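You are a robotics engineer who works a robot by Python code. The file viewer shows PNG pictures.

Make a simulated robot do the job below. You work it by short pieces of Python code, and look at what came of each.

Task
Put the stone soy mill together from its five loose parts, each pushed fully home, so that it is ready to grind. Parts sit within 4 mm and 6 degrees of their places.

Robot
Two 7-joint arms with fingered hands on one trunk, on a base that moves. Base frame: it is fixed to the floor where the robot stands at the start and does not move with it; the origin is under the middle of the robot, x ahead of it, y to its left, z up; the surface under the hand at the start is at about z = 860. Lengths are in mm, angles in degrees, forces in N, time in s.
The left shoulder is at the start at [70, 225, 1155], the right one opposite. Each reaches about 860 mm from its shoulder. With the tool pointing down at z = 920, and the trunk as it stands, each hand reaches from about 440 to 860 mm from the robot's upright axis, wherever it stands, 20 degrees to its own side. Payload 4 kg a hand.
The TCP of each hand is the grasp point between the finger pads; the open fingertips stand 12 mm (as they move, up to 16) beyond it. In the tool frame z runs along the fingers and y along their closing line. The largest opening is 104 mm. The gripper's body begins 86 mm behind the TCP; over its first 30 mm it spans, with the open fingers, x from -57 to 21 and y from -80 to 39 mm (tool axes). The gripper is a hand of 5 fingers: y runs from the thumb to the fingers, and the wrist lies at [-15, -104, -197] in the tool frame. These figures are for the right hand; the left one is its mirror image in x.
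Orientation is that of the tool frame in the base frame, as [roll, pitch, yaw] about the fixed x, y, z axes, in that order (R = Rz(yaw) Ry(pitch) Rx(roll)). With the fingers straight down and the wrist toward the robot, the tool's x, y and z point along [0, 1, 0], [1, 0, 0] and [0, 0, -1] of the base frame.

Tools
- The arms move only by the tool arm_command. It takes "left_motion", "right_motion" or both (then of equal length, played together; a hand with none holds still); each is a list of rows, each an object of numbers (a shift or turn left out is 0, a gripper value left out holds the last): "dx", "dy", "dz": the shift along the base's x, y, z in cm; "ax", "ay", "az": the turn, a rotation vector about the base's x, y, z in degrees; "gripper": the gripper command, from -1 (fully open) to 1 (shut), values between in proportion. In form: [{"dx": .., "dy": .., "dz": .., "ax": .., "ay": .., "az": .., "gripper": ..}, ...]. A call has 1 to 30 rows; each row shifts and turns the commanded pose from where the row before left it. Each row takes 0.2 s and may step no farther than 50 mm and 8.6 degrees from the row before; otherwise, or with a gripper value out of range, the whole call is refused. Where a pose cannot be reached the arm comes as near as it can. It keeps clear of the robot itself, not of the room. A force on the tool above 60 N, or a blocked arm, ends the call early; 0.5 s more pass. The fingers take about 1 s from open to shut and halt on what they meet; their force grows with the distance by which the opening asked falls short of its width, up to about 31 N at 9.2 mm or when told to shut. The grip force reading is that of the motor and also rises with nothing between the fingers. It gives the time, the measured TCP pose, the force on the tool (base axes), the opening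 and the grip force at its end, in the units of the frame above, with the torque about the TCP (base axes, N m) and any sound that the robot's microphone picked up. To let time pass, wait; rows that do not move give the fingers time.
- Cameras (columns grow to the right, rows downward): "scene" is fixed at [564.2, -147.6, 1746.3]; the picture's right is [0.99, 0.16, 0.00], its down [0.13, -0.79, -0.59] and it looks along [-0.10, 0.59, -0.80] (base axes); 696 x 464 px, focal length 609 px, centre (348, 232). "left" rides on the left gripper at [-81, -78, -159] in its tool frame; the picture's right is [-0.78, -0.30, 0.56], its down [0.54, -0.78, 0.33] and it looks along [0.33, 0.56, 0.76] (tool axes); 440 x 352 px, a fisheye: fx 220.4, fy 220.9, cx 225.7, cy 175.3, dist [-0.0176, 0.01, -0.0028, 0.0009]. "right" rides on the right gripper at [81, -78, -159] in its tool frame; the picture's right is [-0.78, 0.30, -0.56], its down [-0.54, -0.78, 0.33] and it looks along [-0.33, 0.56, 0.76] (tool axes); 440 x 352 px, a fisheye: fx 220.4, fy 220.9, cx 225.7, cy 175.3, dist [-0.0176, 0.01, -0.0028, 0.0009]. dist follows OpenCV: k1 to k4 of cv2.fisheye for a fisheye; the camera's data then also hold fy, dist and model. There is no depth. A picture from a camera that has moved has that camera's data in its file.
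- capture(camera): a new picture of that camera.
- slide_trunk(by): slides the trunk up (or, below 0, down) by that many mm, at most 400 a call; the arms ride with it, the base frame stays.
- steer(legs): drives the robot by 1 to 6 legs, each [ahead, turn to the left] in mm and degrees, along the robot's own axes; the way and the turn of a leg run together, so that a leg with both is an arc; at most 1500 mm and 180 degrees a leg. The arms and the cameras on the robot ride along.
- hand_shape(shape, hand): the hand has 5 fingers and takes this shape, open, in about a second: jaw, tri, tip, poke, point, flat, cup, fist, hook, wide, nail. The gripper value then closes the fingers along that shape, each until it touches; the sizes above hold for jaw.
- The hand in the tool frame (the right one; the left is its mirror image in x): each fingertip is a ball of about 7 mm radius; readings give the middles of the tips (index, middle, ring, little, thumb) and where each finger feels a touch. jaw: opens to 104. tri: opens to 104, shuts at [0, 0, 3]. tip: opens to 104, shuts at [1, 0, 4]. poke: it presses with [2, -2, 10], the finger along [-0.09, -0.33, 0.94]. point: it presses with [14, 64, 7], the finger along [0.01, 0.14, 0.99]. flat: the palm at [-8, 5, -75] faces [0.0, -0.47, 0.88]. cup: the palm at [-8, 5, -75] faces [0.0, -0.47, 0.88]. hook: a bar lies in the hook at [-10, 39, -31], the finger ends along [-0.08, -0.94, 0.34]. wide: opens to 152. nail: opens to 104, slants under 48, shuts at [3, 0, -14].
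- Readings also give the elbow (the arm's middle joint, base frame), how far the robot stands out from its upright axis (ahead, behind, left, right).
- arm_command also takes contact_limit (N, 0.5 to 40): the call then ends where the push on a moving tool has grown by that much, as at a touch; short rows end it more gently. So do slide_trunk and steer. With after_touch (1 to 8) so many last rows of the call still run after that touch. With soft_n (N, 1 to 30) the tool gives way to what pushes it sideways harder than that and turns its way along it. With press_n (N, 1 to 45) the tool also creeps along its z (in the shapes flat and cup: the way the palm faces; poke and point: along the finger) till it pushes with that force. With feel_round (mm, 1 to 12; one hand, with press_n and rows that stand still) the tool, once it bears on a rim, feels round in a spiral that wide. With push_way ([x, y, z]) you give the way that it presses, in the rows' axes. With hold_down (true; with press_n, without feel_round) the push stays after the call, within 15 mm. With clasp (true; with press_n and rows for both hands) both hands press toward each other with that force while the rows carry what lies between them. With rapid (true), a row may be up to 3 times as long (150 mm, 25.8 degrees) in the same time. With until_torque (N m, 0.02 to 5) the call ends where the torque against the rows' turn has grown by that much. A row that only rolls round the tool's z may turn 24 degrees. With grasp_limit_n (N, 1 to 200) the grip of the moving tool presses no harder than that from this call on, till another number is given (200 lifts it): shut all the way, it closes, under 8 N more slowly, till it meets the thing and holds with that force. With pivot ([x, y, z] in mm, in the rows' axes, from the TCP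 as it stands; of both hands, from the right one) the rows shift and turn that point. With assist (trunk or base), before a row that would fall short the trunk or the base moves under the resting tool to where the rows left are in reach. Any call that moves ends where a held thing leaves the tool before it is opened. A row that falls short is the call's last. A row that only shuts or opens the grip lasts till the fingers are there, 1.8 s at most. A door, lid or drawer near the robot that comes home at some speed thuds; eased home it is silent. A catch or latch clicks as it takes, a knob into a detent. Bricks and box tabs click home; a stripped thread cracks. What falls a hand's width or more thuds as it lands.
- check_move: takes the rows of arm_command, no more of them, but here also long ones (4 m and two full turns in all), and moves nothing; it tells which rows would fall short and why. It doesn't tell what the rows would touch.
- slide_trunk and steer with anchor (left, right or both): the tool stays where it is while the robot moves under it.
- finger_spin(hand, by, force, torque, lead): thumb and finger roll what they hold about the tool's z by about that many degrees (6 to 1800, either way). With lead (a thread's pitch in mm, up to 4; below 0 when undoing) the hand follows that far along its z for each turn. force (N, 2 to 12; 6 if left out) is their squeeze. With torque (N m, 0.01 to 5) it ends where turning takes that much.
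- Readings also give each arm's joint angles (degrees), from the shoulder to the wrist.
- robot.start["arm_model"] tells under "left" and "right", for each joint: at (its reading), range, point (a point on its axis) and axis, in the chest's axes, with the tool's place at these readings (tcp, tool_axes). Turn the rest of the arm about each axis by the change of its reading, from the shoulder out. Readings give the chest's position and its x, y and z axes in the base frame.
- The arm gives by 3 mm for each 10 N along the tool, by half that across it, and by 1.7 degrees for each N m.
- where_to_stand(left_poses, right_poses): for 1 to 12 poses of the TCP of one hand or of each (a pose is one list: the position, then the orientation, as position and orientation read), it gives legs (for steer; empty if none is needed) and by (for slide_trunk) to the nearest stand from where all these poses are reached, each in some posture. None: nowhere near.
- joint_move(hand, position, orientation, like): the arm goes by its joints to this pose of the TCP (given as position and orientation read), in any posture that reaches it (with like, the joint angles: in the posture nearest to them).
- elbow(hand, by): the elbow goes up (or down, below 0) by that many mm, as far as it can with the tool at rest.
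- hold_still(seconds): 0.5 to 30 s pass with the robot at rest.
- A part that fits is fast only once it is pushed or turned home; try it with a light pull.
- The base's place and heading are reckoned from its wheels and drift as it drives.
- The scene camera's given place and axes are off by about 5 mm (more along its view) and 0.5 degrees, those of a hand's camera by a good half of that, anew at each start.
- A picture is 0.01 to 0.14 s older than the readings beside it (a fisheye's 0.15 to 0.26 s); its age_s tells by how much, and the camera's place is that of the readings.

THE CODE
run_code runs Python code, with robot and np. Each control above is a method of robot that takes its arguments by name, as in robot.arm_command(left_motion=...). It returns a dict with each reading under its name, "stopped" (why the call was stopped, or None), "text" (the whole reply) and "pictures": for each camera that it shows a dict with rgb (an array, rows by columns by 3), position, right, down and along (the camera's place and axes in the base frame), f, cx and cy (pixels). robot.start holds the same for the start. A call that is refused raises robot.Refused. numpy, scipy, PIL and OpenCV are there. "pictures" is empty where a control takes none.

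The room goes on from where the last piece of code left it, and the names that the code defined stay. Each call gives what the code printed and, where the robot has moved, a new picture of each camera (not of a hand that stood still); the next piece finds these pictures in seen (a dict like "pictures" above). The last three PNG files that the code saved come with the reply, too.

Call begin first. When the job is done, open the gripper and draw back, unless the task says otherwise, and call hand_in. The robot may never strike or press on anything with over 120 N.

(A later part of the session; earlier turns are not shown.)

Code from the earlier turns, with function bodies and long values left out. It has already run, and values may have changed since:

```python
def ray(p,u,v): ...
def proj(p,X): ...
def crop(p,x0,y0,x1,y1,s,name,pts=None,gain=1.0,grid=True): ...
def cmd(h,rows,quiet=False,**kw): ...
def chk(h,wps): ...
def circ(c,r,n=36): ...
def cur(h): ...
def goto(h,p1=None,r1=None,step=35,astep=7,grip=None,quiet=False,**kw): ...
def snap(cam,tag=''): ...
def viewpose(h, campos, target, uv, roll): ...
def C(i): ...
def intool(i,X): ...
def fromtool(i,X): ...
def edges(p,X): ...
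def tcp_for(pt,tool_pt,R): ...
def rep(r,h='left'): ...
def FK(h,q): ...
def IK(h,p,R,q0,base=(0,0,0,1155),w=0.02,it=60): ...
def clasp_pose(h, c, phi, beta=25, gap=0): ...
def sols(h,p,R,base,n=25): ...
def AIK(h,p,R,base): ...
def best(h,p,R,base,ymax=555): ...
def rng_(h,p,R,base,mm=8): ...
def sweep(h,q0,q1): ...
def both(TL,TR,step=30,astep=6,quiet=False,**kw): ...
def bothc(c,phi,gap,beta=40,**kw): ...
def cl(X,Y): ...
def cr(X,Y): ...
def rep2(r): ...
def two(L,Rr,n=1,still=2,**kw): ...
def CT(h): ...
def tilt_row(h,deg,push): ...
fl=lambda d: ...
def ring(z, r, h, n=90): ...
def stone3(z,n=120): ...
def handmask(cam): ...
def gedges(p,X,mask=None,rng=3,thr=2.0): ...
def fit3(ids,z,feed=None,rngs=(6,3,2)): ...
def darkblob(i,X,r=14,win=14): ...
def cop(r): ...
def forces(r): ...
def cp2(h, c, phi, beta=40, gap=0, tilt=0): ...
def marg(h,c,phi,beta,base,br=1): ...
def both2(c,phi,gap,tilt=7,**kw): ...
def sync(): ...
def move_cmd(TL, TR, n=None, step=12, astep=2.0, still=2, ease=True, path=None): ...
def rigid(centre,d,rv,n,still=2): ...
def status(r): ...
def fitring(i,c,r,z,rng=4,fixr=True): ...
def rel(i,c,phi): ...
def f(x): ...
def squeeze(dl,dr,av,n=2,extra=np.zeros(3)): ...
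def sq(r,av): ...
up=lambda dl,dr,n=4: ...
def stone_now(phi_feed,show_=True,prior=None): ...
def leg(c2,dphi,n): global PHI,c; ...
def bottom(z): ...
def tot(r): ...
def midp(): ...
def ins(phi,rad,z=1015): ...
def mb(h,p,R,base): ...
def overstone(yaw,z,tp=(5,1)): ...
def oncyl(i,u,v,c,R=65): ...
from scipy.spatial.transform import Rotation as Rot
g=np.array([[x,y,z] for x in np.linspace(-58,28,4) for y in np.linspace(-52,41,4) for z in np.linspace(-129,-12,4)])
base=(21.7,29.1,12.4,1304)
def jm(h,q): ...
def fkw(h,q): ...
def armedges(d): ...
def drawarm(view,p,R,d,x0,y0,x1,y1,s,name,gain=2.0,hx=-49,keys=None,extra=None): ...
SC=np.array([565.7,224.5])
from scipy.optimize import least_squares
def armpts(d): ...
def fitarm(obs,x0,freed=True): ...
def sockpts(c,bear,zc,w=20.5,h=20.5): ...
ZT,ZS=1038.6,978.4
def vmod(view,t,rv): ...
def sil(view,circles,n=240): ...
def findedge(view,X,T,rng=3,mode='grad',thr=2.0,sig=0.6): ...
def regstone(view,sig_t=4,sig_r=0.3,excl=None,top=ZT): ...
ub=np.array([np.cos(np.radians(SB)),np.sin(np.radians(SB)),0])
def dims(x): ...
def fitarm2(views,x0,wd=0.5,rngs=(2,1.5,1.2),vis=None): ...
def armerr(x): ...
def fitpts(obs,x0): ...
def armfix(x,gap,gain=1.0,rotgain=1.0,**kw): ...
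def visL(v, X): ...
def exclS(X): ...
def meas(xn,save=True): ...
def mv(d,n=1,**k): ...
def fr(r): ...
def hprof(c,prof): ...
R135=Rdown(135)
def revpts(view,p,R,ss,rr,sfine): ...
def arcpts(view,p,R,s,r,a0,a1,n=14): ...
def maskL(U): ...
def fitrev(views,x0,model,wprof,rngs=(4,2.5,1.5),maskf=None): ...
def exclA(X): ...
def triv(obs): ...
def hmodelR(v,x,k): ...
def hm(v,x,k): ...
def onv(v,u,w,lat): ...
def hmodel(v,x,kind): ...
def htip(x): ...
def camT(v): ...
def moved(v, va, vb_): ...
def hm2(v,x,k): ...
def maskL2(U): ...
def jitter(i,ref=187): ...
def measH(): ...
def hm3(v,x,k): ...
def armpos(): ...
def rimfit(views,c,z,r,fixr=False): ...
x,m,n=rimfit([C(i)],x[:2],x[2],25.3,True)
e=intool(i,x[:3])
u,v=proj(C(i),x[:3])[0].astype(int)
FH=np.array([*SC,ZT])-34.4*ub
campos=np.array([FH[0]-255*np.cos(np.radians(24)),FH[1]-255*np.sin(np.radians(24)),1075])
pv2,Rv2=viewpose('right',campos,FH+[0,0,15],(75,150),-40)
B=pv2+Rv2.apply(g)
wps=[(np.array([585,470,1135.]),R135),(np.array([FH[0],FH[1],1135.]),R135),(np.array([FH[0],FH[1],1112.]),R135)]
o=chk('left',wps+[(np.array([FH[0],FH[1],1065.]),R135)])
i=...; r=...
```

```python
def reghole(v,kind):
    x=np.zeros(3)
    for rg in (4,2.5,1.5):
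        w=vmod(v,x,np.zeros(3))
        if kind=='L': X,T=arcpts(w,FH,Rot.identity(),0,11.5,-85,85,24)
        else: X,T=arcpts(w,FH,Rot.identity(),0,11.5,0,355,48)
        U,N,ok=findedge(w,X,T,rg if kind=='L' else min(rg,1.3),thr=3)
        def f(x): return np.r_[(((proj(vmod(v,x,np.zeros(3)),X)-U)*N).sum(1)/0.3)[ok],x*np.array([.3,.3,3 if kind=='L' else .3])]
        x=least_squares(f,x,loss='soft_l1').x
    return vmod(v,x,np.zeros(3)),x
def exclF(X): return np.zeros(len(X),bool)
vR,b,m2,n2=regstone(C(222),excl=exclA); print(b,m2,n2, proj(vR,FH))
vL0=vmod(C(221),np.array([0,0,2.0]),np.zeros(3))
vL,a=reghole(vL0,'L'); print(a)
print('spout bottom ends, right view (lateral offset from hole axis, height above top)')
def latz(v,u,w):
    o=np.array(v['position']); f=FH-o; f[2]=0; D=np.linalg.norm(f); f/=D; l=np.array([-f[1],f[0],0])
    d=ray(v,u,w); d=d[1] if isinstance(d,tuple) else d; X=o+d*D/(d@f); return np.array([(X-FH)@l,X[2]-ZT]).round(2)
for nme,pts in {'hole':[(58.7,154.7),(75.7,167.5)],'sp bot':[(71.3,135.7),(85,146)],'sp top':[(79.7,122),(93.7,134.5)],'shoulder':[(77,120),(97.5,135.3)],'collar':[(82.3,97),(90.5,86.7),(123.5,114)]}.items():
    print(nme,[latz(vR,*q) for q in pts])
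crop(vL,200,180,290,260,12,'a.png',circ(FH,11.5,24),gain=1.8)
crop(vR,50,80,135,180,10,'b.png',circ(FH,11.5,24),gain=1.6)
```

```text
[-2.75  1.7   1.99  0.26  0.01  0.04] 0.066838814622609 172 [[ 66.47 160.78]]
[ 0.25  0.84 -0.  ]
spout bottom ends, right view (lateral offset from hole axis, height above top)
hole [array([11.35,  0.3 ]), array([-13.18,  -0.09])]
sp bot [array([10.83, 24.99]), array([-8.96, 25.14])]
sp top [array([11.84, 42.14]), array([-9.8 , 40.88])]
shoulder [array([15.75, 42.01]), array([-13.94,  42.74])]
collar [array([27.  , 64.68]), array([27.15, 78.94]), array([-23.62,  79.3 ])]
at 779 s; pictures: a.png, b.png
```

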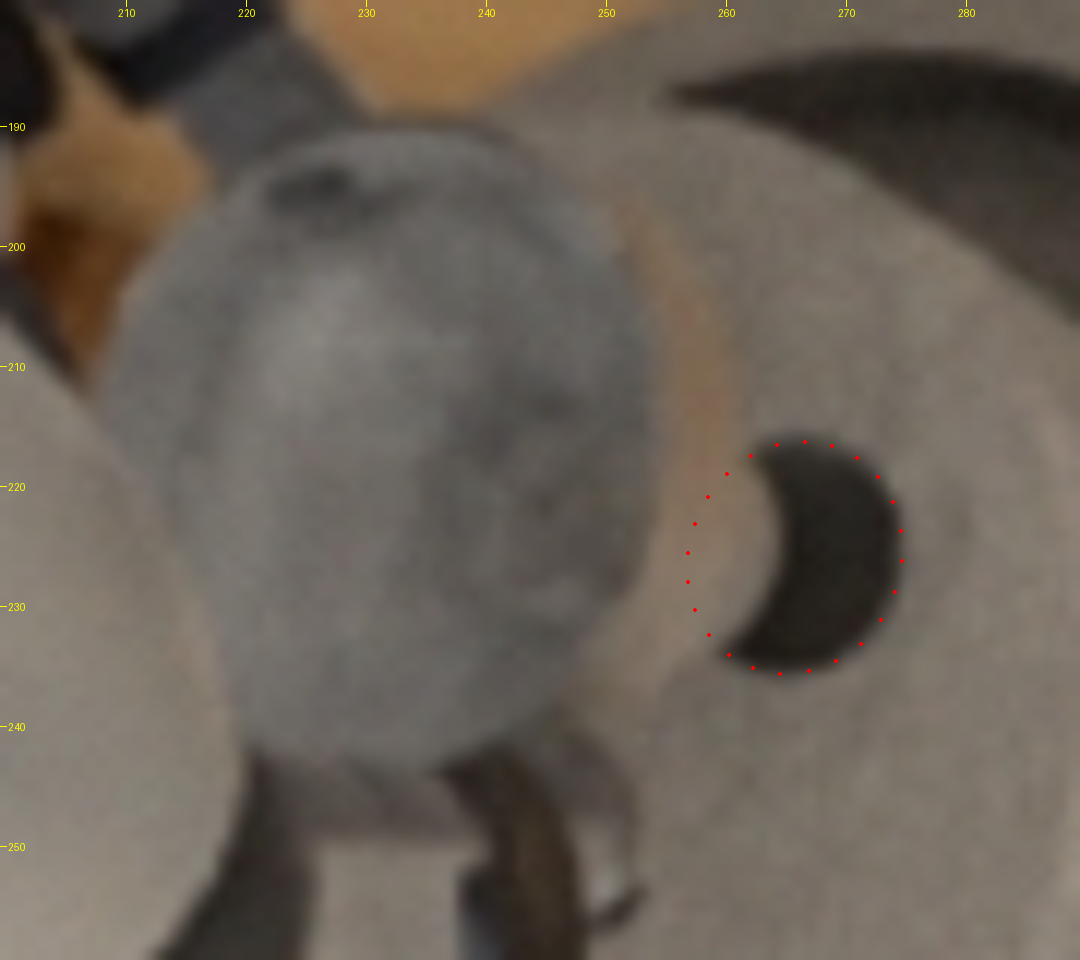

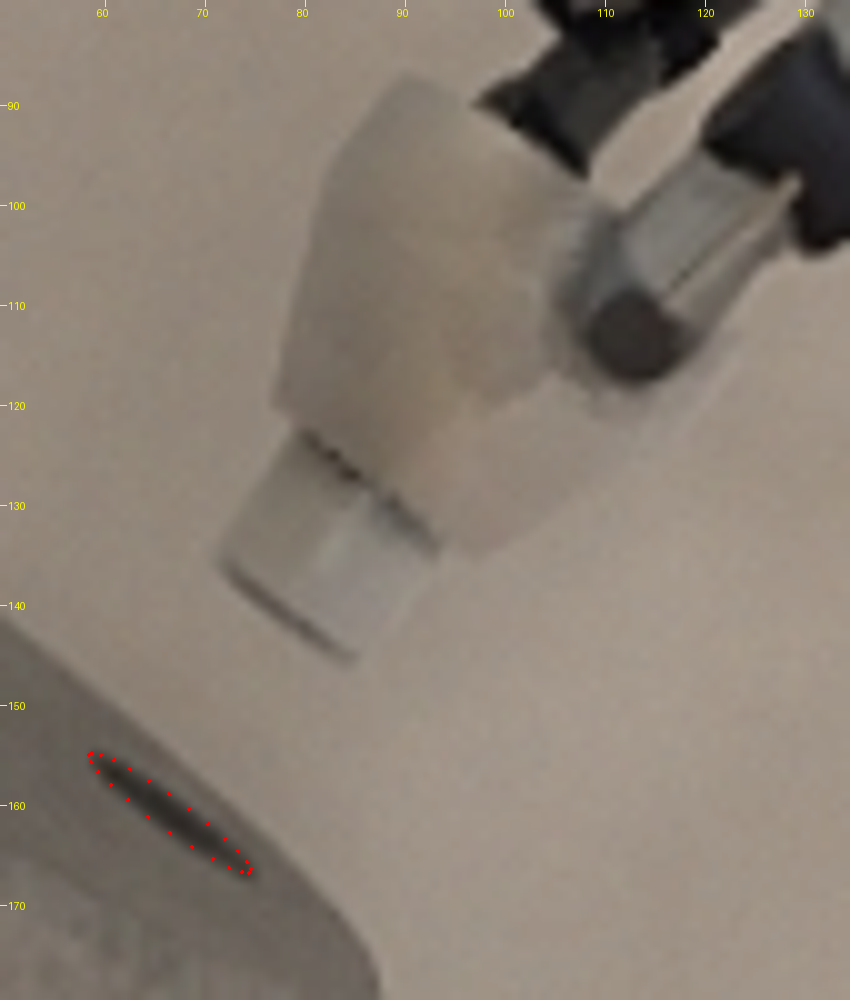

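```python
lR=np.array([-np.sin(np.radians(24)),np.cos(np.radians(24)),0]); fR=np.array([lR[1],-lR[0],0])
def arcfit(v,c,z,r,a0,a1,rngs=(3,2,1.5),thr=3):
    x=np.array(c[:2],float)
    for rg in rngs:
        X,T=arcpts(v,np.array([*x,z]),Rot.identity(),0,r,a0,a1,20); U,N,ok=findedge(v,X,T,rg,thr=thr); X0=X-np.array([*x,0])
        s=least_squares(lambda x:(((proj(v,X0+np.array([*x,0]))-U)*N).sum(1)/0.3)[ok],x,loss='soft_l1'); x=s.x
    d=np.array([*x,0])-FH; return 'l %.1f f %.1f'%(d@lR,d@fR),round(np.median(np.abs(s.fun))*.3,2),int(ok.sum()),x
print('spout',arcfit(vL,FH+lR,ZT+25,10.6,-45,45))
print('shoulder',arcfit(vL,FH+lR,ZT+42.3,15,-30,30))
print('rim',arcfit(vL,FH+lR,ZT+79,26.2,80,170))
e=np.array([0.75,-2.74,-4.2]); X=fromtool(221,e)+(np.array(vL['position'])-np.array(C(221)['position'])); print('rim from grip',(X-FH)@lR,(X-FH)@fR,X[2]-ZT)
c=FH+1.3*lR-0.5*fR
crop(vL,200,180,290,260,12,'a.png',np.vstack([circ(c+[0,0,25],10.6,24),circ(c+[0,0,42.3],15,24),circ(c+[0,0,64.7],26,40),circ(c+[0,0,79],26,40)]),gain=1.8)
```

```text
spout ('l 1.1 f -2.3', np.float64(0.08), 20, array([586.74, 199.53]))
shoulder ('l -1.8 f -4.0', np.float64(0.36), 20, array([586.32, 196.11]))
rim ('l 0.3 f -3.8', np.float64(0.21), 16, array([585.62, 198.15]))
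rim from grip 0.08705708393310066 -3.130710520815521 80.76589900840327
at 779 s; pictures: a.png
```

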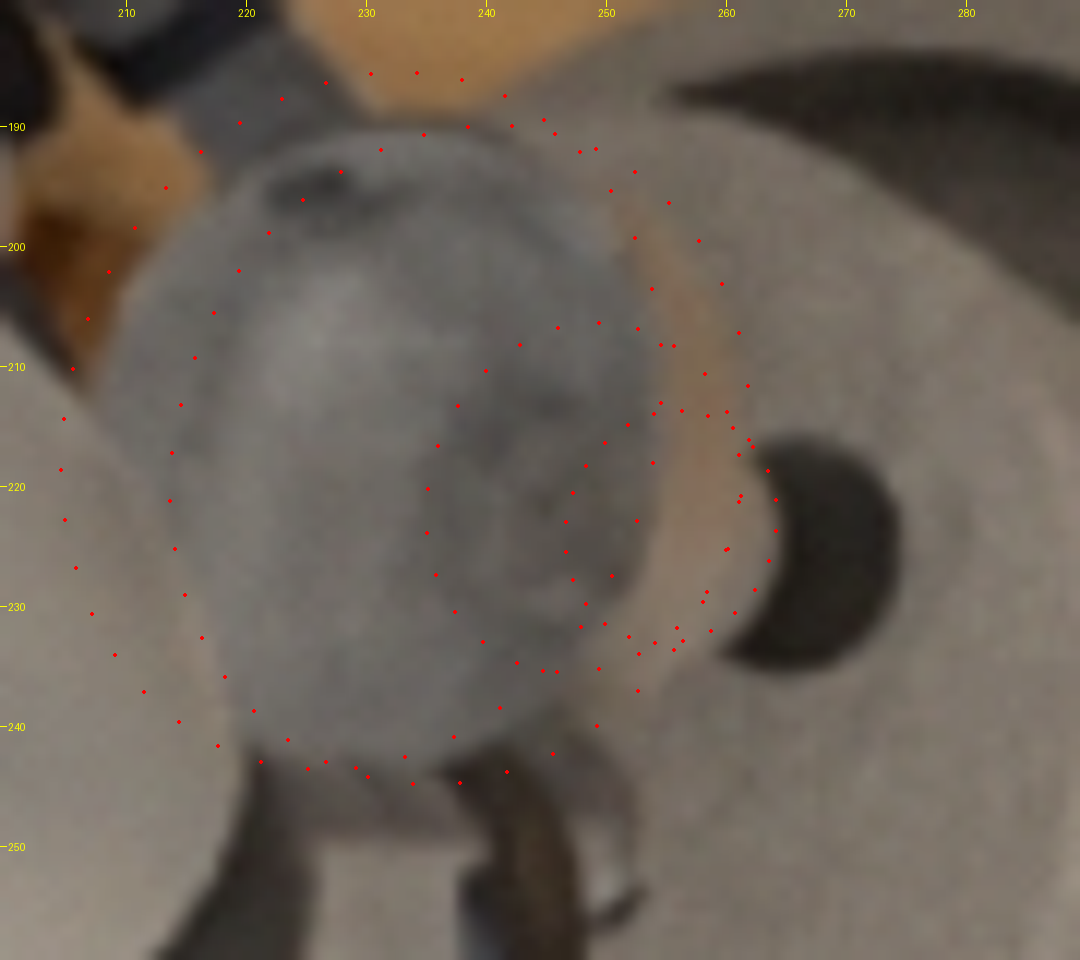

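```python
r=cmd('left',mv(2.3*fR-1.3*lR+[0,0,-16],4)+[{},{},{}],contact_limit=2.5); robot.hold_still(seconds=0.6)
i=snap('left'); j=snap('right')
vR,b,m2,n2=regstone(C(j),excl=exclA)
vL,a=reghole(vmod(C(i),np.array([0.25,0.84,2.0]),np.zeros(3)),'L'); print(a, cur('left')[0])
hz=25-(1112.75-cur('left')[0][2]); print(hz)
print('spout',arcfit(vL,FH,ZT+hz,10.6,-45,45,rngs=(1.5,1.2,1.0)))
crop(vL,220,190,290,250,14,'a.png',np.vstack([circ(FH,11.5,24),circ(FH+[0,0,hz],10.6,24)]),gain=1.8)
crop(vR,45,95,120,180,12,'b.png',np.vstack([circ(FH,11.5,24),circ(FH+[0,0,hz],10.6,24),circ(FH+[0,0,hz+17],10.6,24)]),gain=1.6)
```

```text
left t 780.5 p [591.8, 199.2, 1095.3] o [-179.9, 0.2, 135.0] F [0.6, -0.7, 0.1] T [0.02, 0.0, 0.0] gap 42.8 gf 7.8 elb [344.2, 381.8, 1380.3] stop None
view 223 left 
view 224 right 
[1.04 0.25 0.04] [ 592.65  198.21 1095.73]
7.9774068898536825
spout ('l -1.1 f 2.1', np.float64(0.05), 20, array([591.65, 199.28]))
at 782 s; pictures: scene, left, a.png, b.png
```

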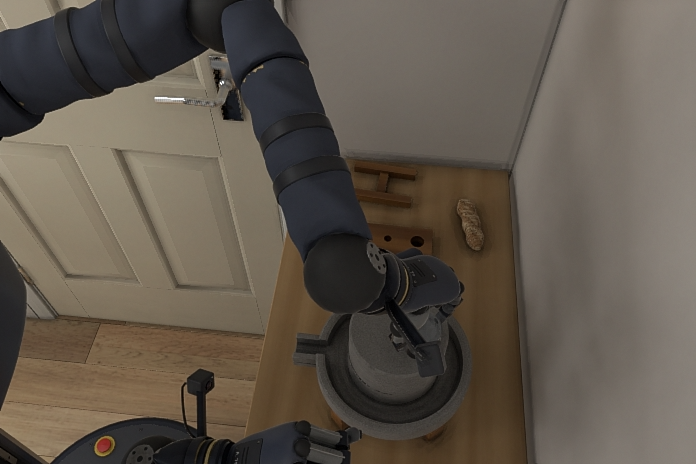

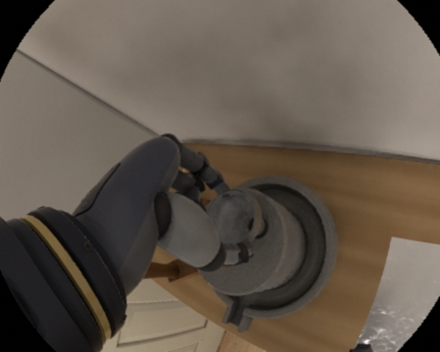

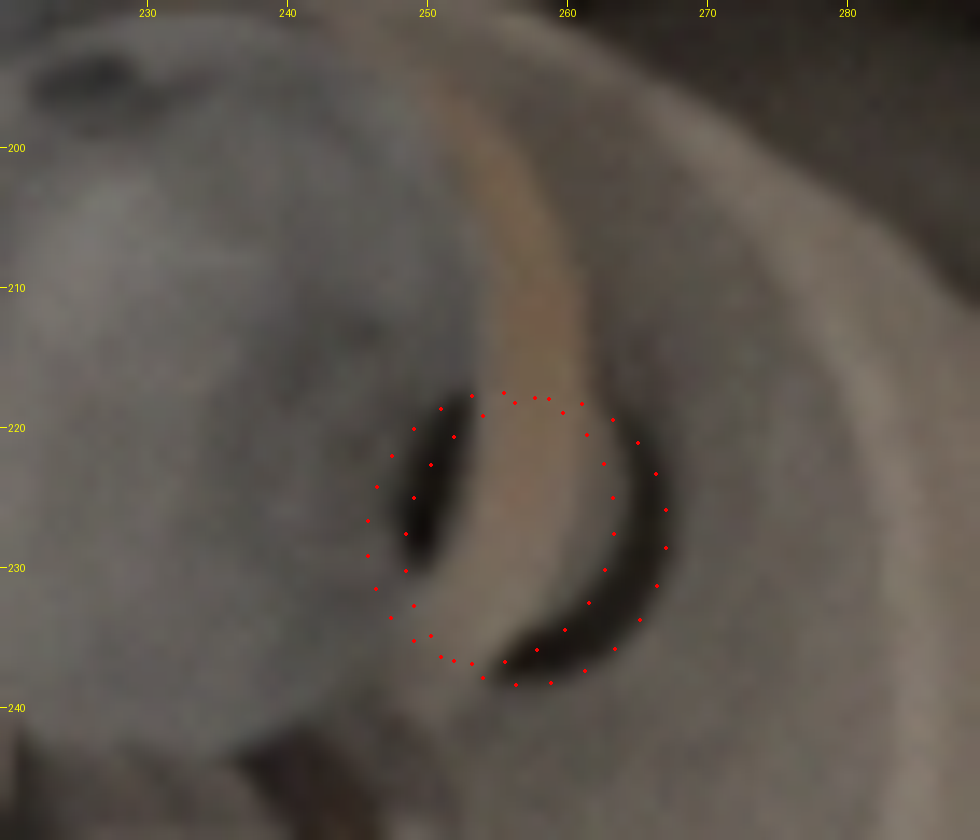

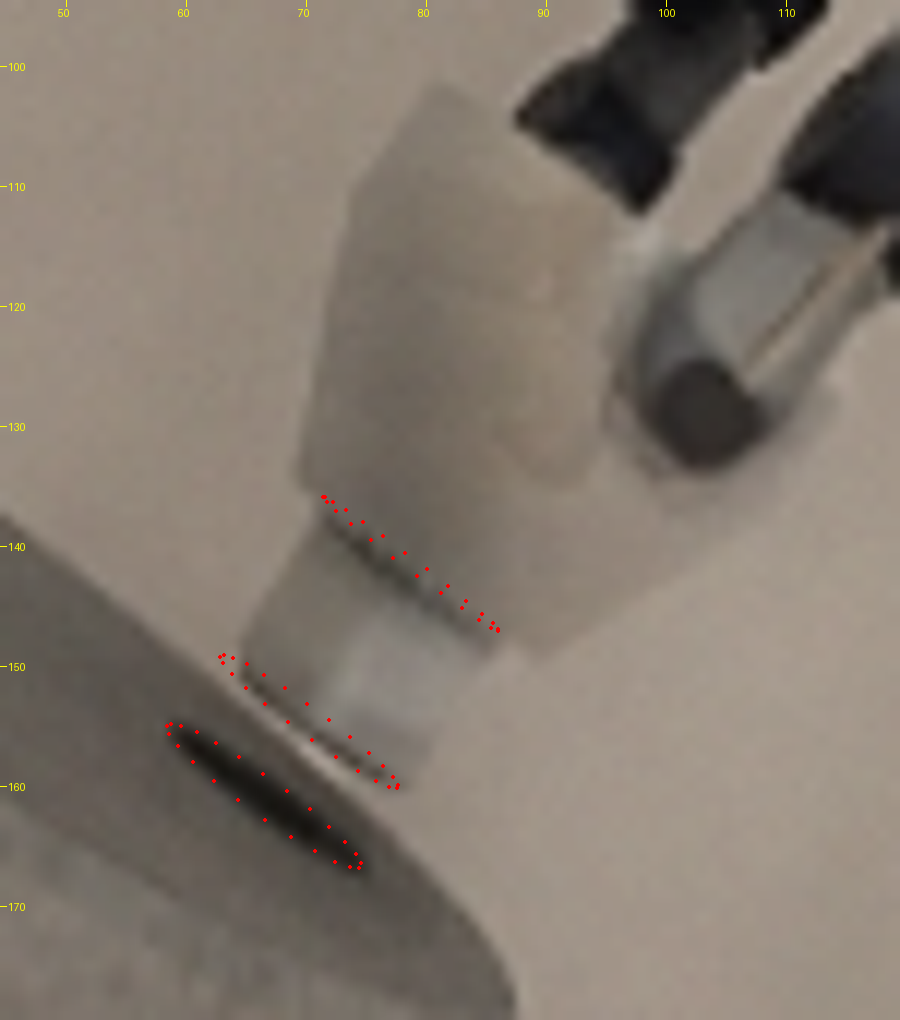

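```python
def measF():
    robot.hold_still(seconds=0.6)
    i=snap('left'); j=snap('right')
    vR,b,m2,n2=regstone(C(j),excl=exclA)
    vL=vmod(C(i),np.array([0.8,0.9,2.0]),np.zeros(3))
    try:
        vL,a,m,n=regstone(vL,sig_t=2,excl=lambda X:(exclA(X)|((X-FH)@ub>25))); print('regL',a[:3],m,n)
    except Exception as e: print(e)
    hz=25-(1112.75-cur('left')[0][2]); print(cur('left')[0],hz)
    print('spout',arcfit(vL,FH,ZT+hz,10.6,-45,45,rngs=(1.5,1.2,1.0)))
    crop(vL,220,190,290,250,14,'a.png',np.vstack([circ(FH,11.5,24),circ(FH+[0,0,hz],10.6,24)]),gain=1.8)
    crop(vR,45,95,120,180,12,'b.png',np.vstack([circ(FH,11.5,24),circ(FH+[0,0,hz],10.6,24),circ(FH+[0,0,hz+17],10.6,24)]),gain=1.6)
r=cmd('left',mv(-1.5*fR+0.7*lR+[0,0,-3.5],2)+[{},{},{}],contact_limit=2.5); measF()
```

```text
left t 783.4 p [591.7, 198.6, 1094.3] o [-179.8, 0.2, 135.2] F [-0.2, 0.2, -0.3] T [-0.05, 0.0, 0.01] gap 42.8 gf 8.3 elb [343.5, 384.6, 1379.5] stop None
view 225 left 
view 226 right 
regL [1.   3.04 0.46] 0.46821803182710786 93
[ 592.14  197.82 1092.29] 4.541119243203411
spout ('l 2.3 f 3.4', np.float64(0.05), 16, array([591.4 , 202.95]))
at 785 s; pictures: scene, a.png, b.png
```

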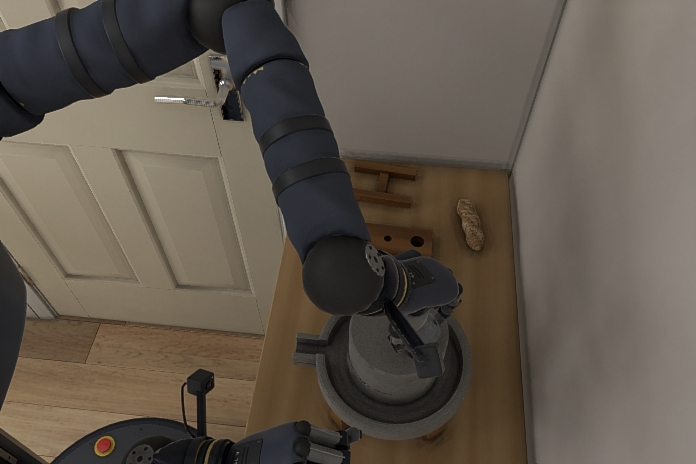

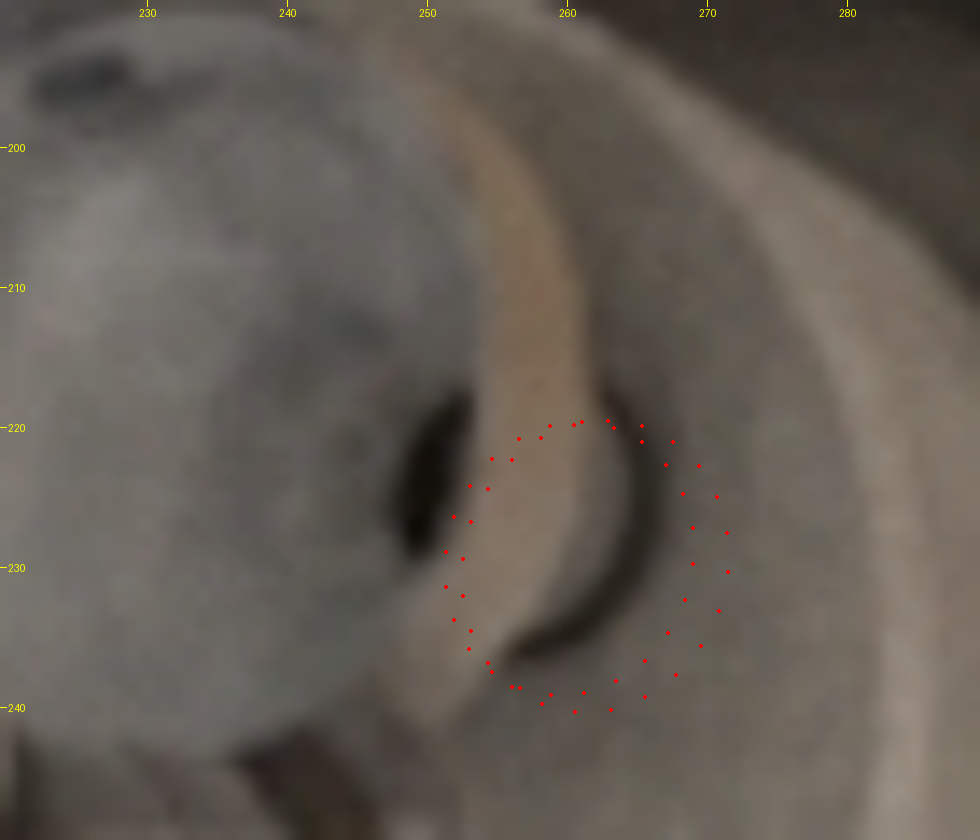

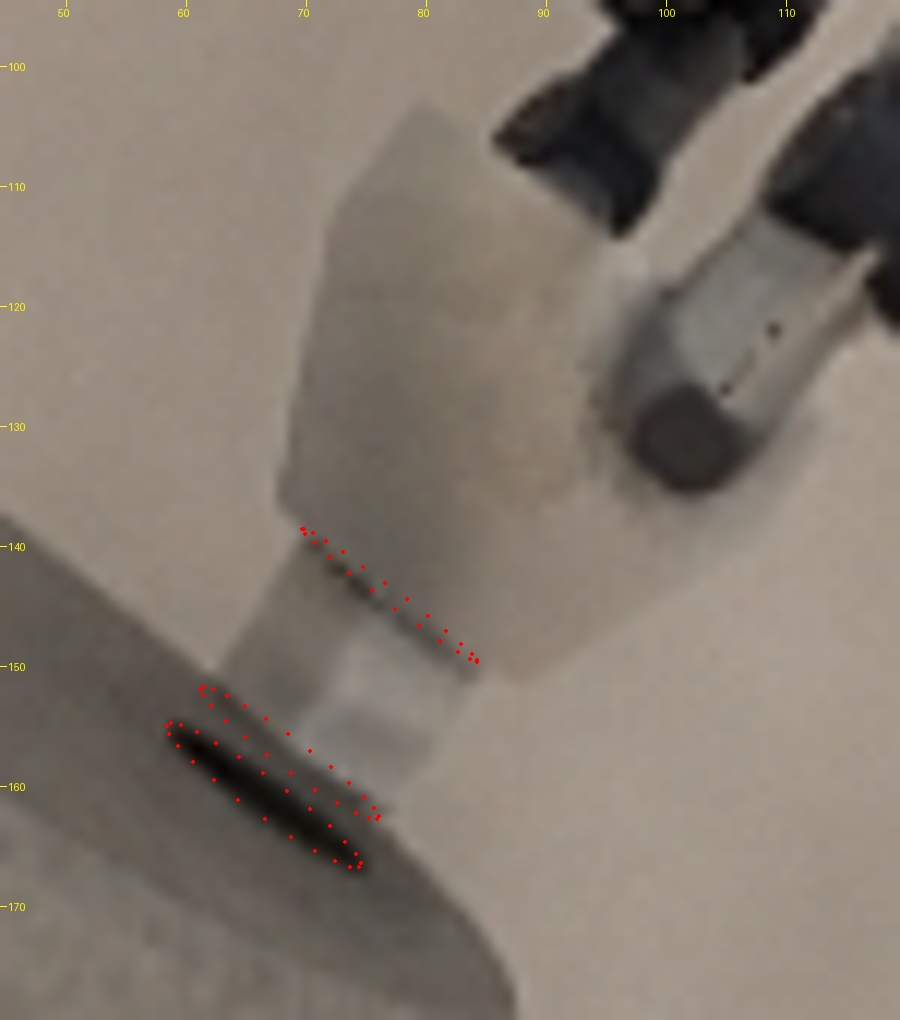

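```python
pB=cur('left')[0]
r=cmd('left',mv([0,0,-10],9)+mv([0,0,-16],10)+[{},{}],contact_limit=2.5); fr(r)
print('down',pB[2]-cur('left')[0][2])
i=snap('left'); j=snap('right')
crop(C(i),190,170,290,270,9,'a.png',gain=1.8)
crop(C(j),30,95,120,190,10,'b.png',gain=1.6)
```

```text
left t 789.3 p [589.5, 198.6, 1071.3] o [-179.8, 0.2, 135.2] F [-0.3, -0.5, 1.3] T [-0.02, 0.03, 0.02] gap 43.3 gf 8.1 elb [346.8, 382.3, 1366.5] stop stopped in row 19 (left hand): the force on the tool changed by as much as was asked; the commanded pose now lies on the row's line, as far along as the tool got
   F(out,left,up) -0.2 -0.6 1.3  T(about in-axis,left,up) -0.04 0.01 0.02 [[-0.1, 21.9, 3.8], None, None, None, [1.0, -28.2, 2.8]]
down 21.135167421816504
view 227 left 
view 228 right
at 790 s; pictures: scene, left, a.png, b.png
```

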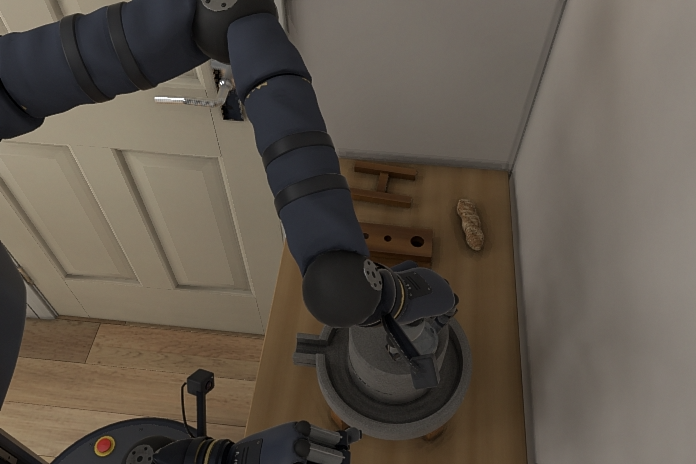

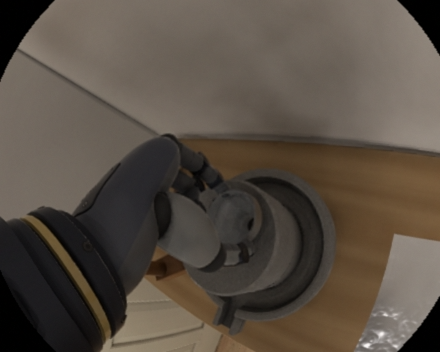

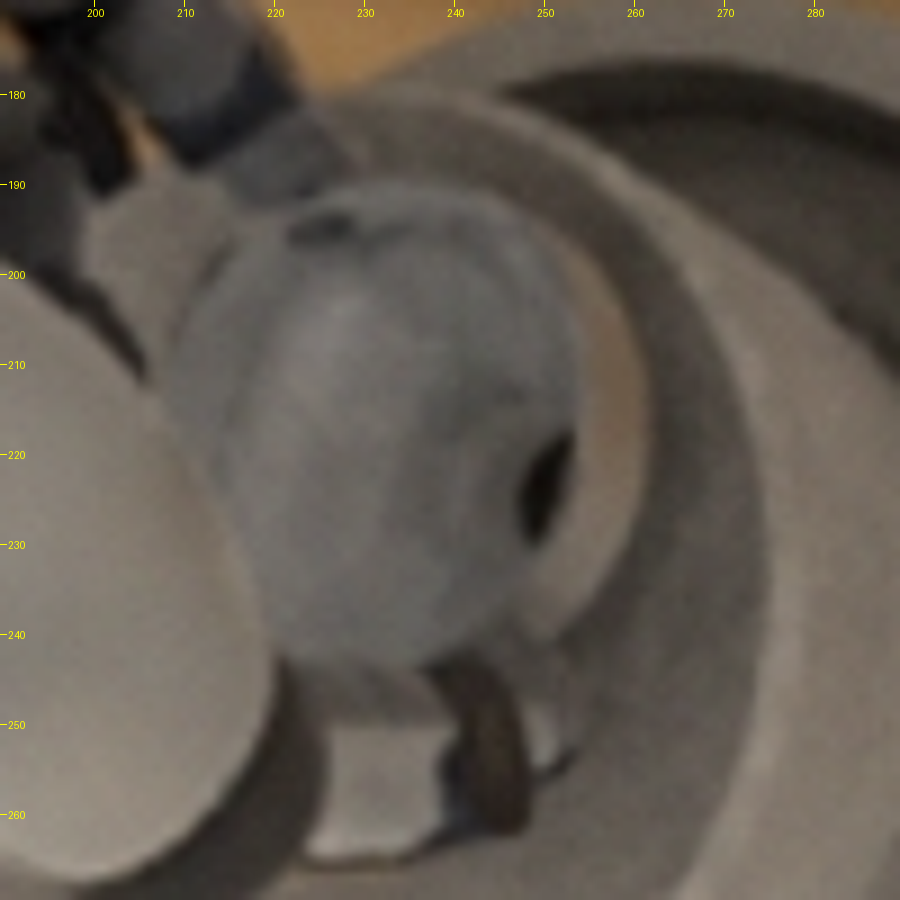

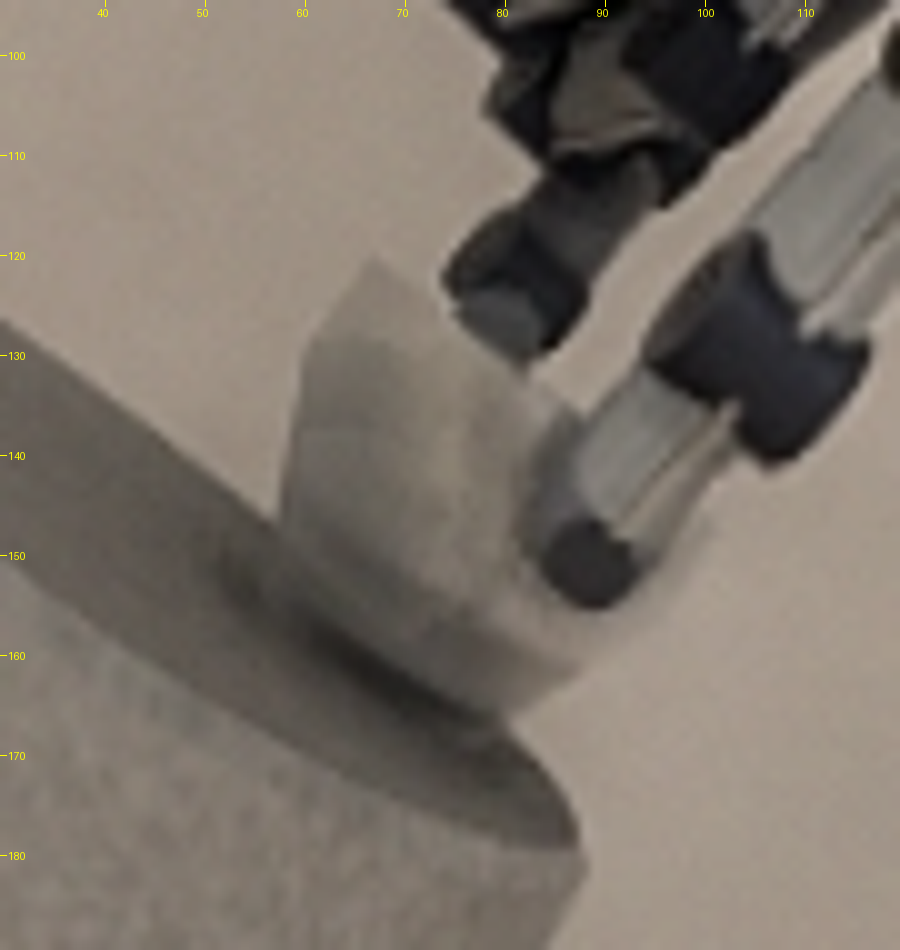

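```python
r=cmd('left',[{'gripper':0.0},{},{'gripper':-0.15},{},{'gripper':-0.35},{},{}]); fr(r)
if r['left_finger_gap']<64:
    r=cmd('left',[{'gripper':-0.35},{},{}]); fr(r)
if r['left_finger_gap']>64 and not r.get('left_touch'):
    r=cmd('left',mv([0,0,32],6)+[{},{}],contact_limit=2.5); fr(r)
    i=snap('left'); j=snap('right')
    x,m,n=rimfit([C(i)],FH[:2],ZT+35,25.3,True); print(x,m,n,intool(i,x[:3]))
    vR,b,m2,n2=regstone(C(j),excl=exclA)
    crop(C(i),190,170,300,270,9,'a.png',circ(x[:3],25.3),gain=1.8)
    crop(vR,30,95,120,190,10,'b.png',np.vstack([circ(FH,15,24),circ(FH+[0,0,22.4],26,36),circ(FH+[0,0,36.7],26,36)]),gain=1.6)
```

```text
left t 792.9 p [590.2, 197.9, 1069.5] o [-179.8, 0.2, 135.2] F [-0.5, -0.5, -0.2] T [0.02, 0.01, 0.0] gap 69.1 gf 0.1 elb [348.2, 387.8, 1369.7] stop None
   F(out,left,up) -0.3 0.0 0.2  T(about in-axis,left,up) 0.01 0.02 0.00 None
left t 794.7 p [590.1, 199.6, 1101.1] o [-179.8, 0.2, 135.2] F [0.9, -0.7, -0.1] T [0.01, -0.02, 0.02] gap 69.1 gf 0.1 elb [343.0, 386.4, 1384.5] stop None
   F(out,left,up) -0.3 -0.2 0.2  T(about in-axis,left,up) 0.02 -0.01 0.02 None
view 229 left 
view 230 right 
[ 588.15  200.69 1066.53   25.3 ] 0.25 [29] [ 2.78 -1.7  35.05]
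at 796 s; pictures: scene, left, a.png, b.png
```

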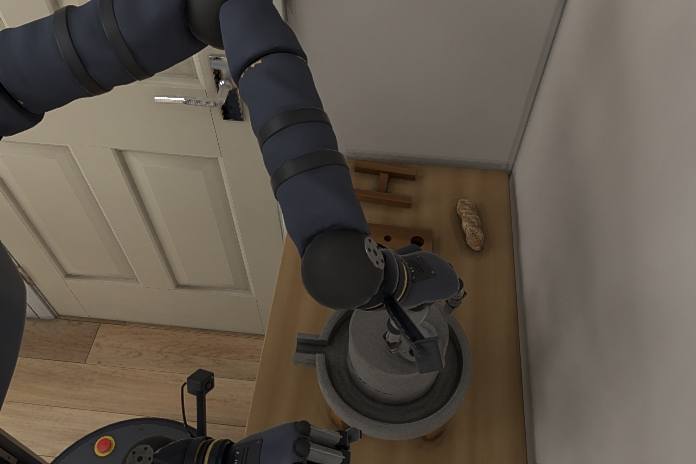

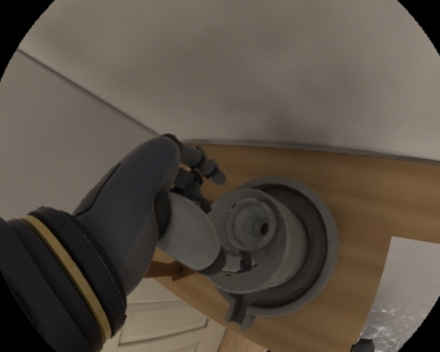

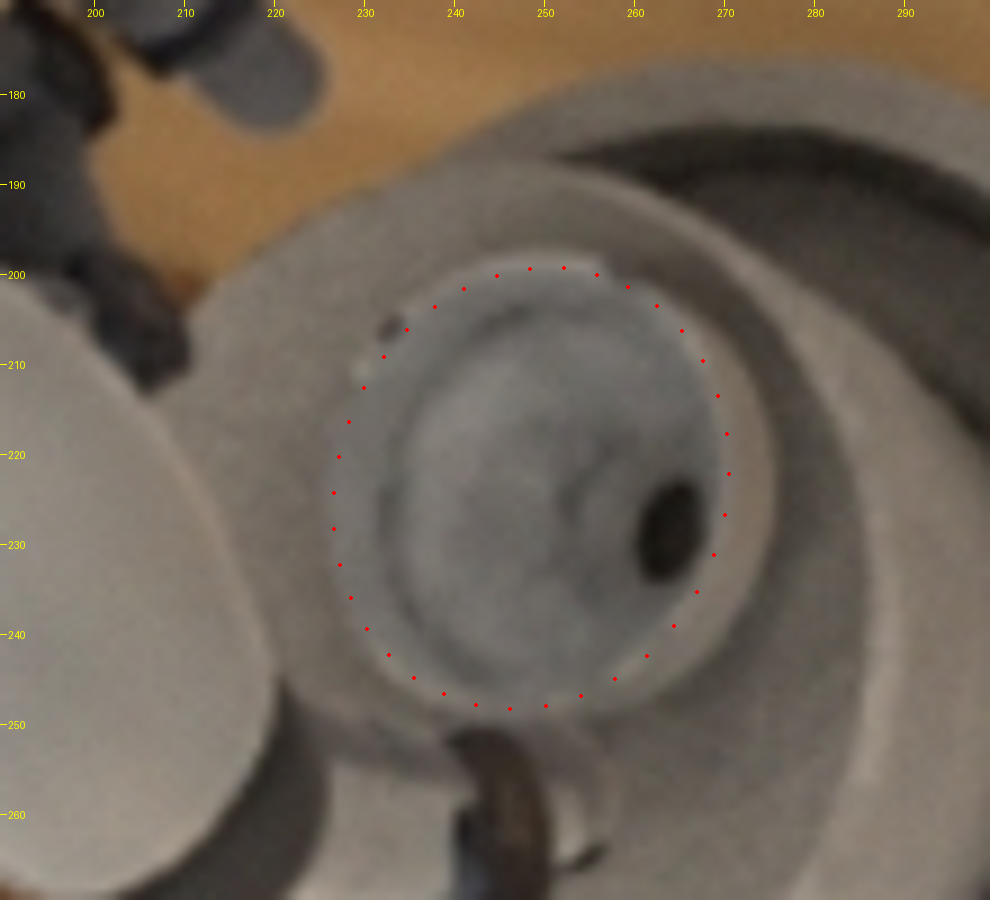

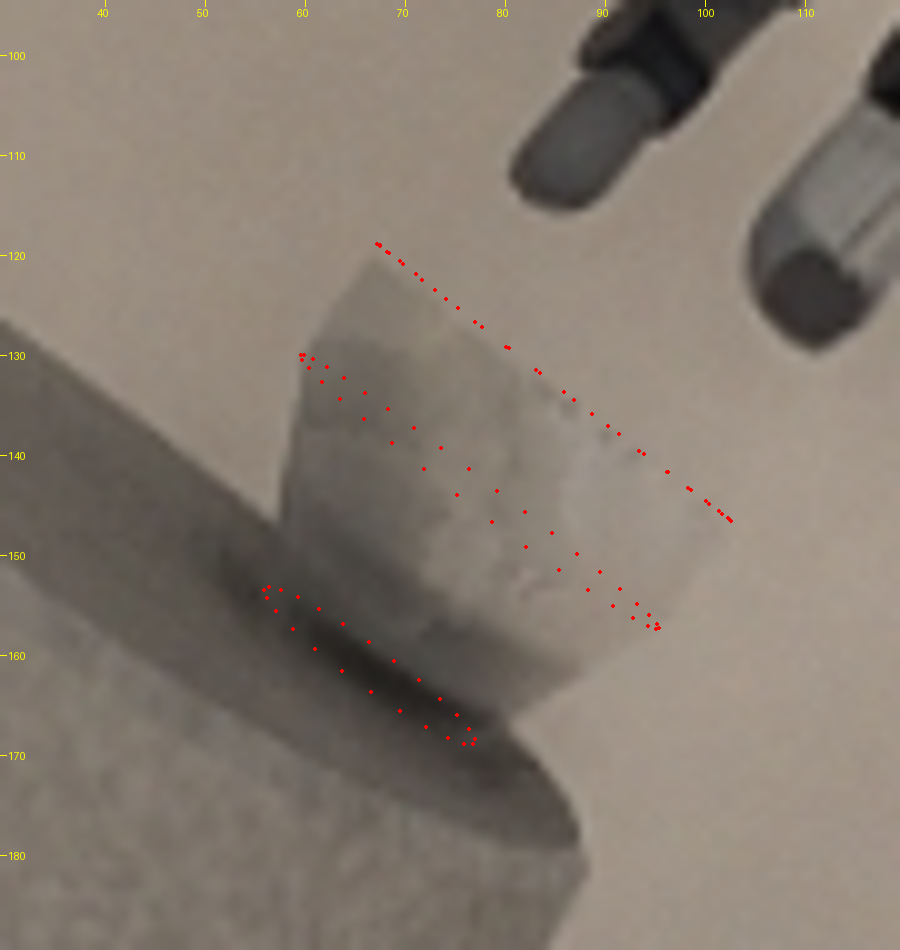

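```python
r=cmd('left',[dict(mv(R135.apply([0.9,-1.7,0]))[0],gripper=0.1),{'gripper':0.32},{},{},{}]); print(r['left_fingertips'])
r=cmd('left',mv([0,0,-10],3)+mv([0,0,-12],10)+[{},{}],contact_limit=3); fr(r)
z0=cur('left')[0][2]; print(z0)
for k in range(5):
    r=cmd('left',mv([0,0,-1.0])+[{},{}],quiet=True); print(round(z0-cur('left')[0][2],1),end=''); fr(r)
    if r['left_mean force'][2]>5.5 or r['stopped']: break
j=snap('right'); vR,b,m2,n2=regstone(C(j),excl=exclA)
fm=np.vstack([circ(FH,15,24),circ(FH+[0,0,22.4],26,36),circ(FH+[0,0,36.7],26,36)])
crop(vR,30,95,120,190,10,'a.png',fm,gain=1.6)
r=cmd('left',mv([0,0,8],3)+mv([0,0,60],6)+[{},{}]); fr(r)
j=snap('right'); vR,b,m2,n2=regstone(C(j),excl=exclA)
crop(vR,30,95,120,190,10,'b.png',fm,gain=1.6)
```

```text
left t 797.4 p [589.4, 199.1, 1101.7] o [-179.8, 0.2, 135.2] F [0.0, 0.2, 0.1] T [0.0, -0.03, 0.0] gap 36.6 gf 0.1 elb [339.5, 383.9, 1385.7] stop None
[[-0.3, 24.7, 3.2], [9.2, -3.7, -46.6], [24.9, -6.6, -56.5], [36.7, -7.4, -61.5], [0.2, -26.4, 2.5]]
left t 800.6 p [587.8, 197.2, 1083.3] o [-179.8, 0.2, 135.1] F [0.2, 0.4, 1.3] T [-0.01, 0.03, -0.02] gap 33.6 gf 0.1 elb [346.7, 387.5, 1373.2] stop stopped in row 13 (left hand): the force on the tool changed by as much as was asked; the commanded pose now lies on the row's line, as far along as the tool got
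   F(out,left,up) 0.2 0.4 1.3  T(about in-axis,left,up) -0.03 0.01 -0.02 [[0.3, 24.0, 10.9], None, None, None, [0.2, -24.4, 11.1]]
1083.291360217121
0.3   F(out,left,up) 0.3 0.4 3.1  T(about in-axis,left,up) 0.08 0.02 -0.02 [[-0.4, 24.4, 9.8], None, None, None, [-0.3, -25.8, 10.1]]
-0.0   F(out,left,up) 0.5 0.3 4.7  T(about in-axis,left,up) 0.11 -0.00 0.00 [[-1.0, 23.0, 11.2], None, None, None, [2.7, -25.3, 11.2]]
-0.2   F(out,left,up) 1.0 0.1 8.2  T(about in-axis,left,up) 0.01 0.01 0.02 [[-1.4, 23.3, 10.7], None, None, None, [0.2, -24.0, 9.7]]
view 231 right 
left t 806.0 p [587.1, 195.5, 1147.5] o [-179.8, 0.3, 135.2] F [-0.1, 0.3, -0.3] T [0.01, -0.02, 0.0] gap 34.9 gf 0.1 elb [338.9, 388.6, 1404.4] stop None
   F(out,left,up) -0.5 -0.0 0.0  T(about in-axis,left,up) 0.02 -0.01 0.00 None
view 232 right
at 807 s; pictures: scene, left, a.png, b.png
```

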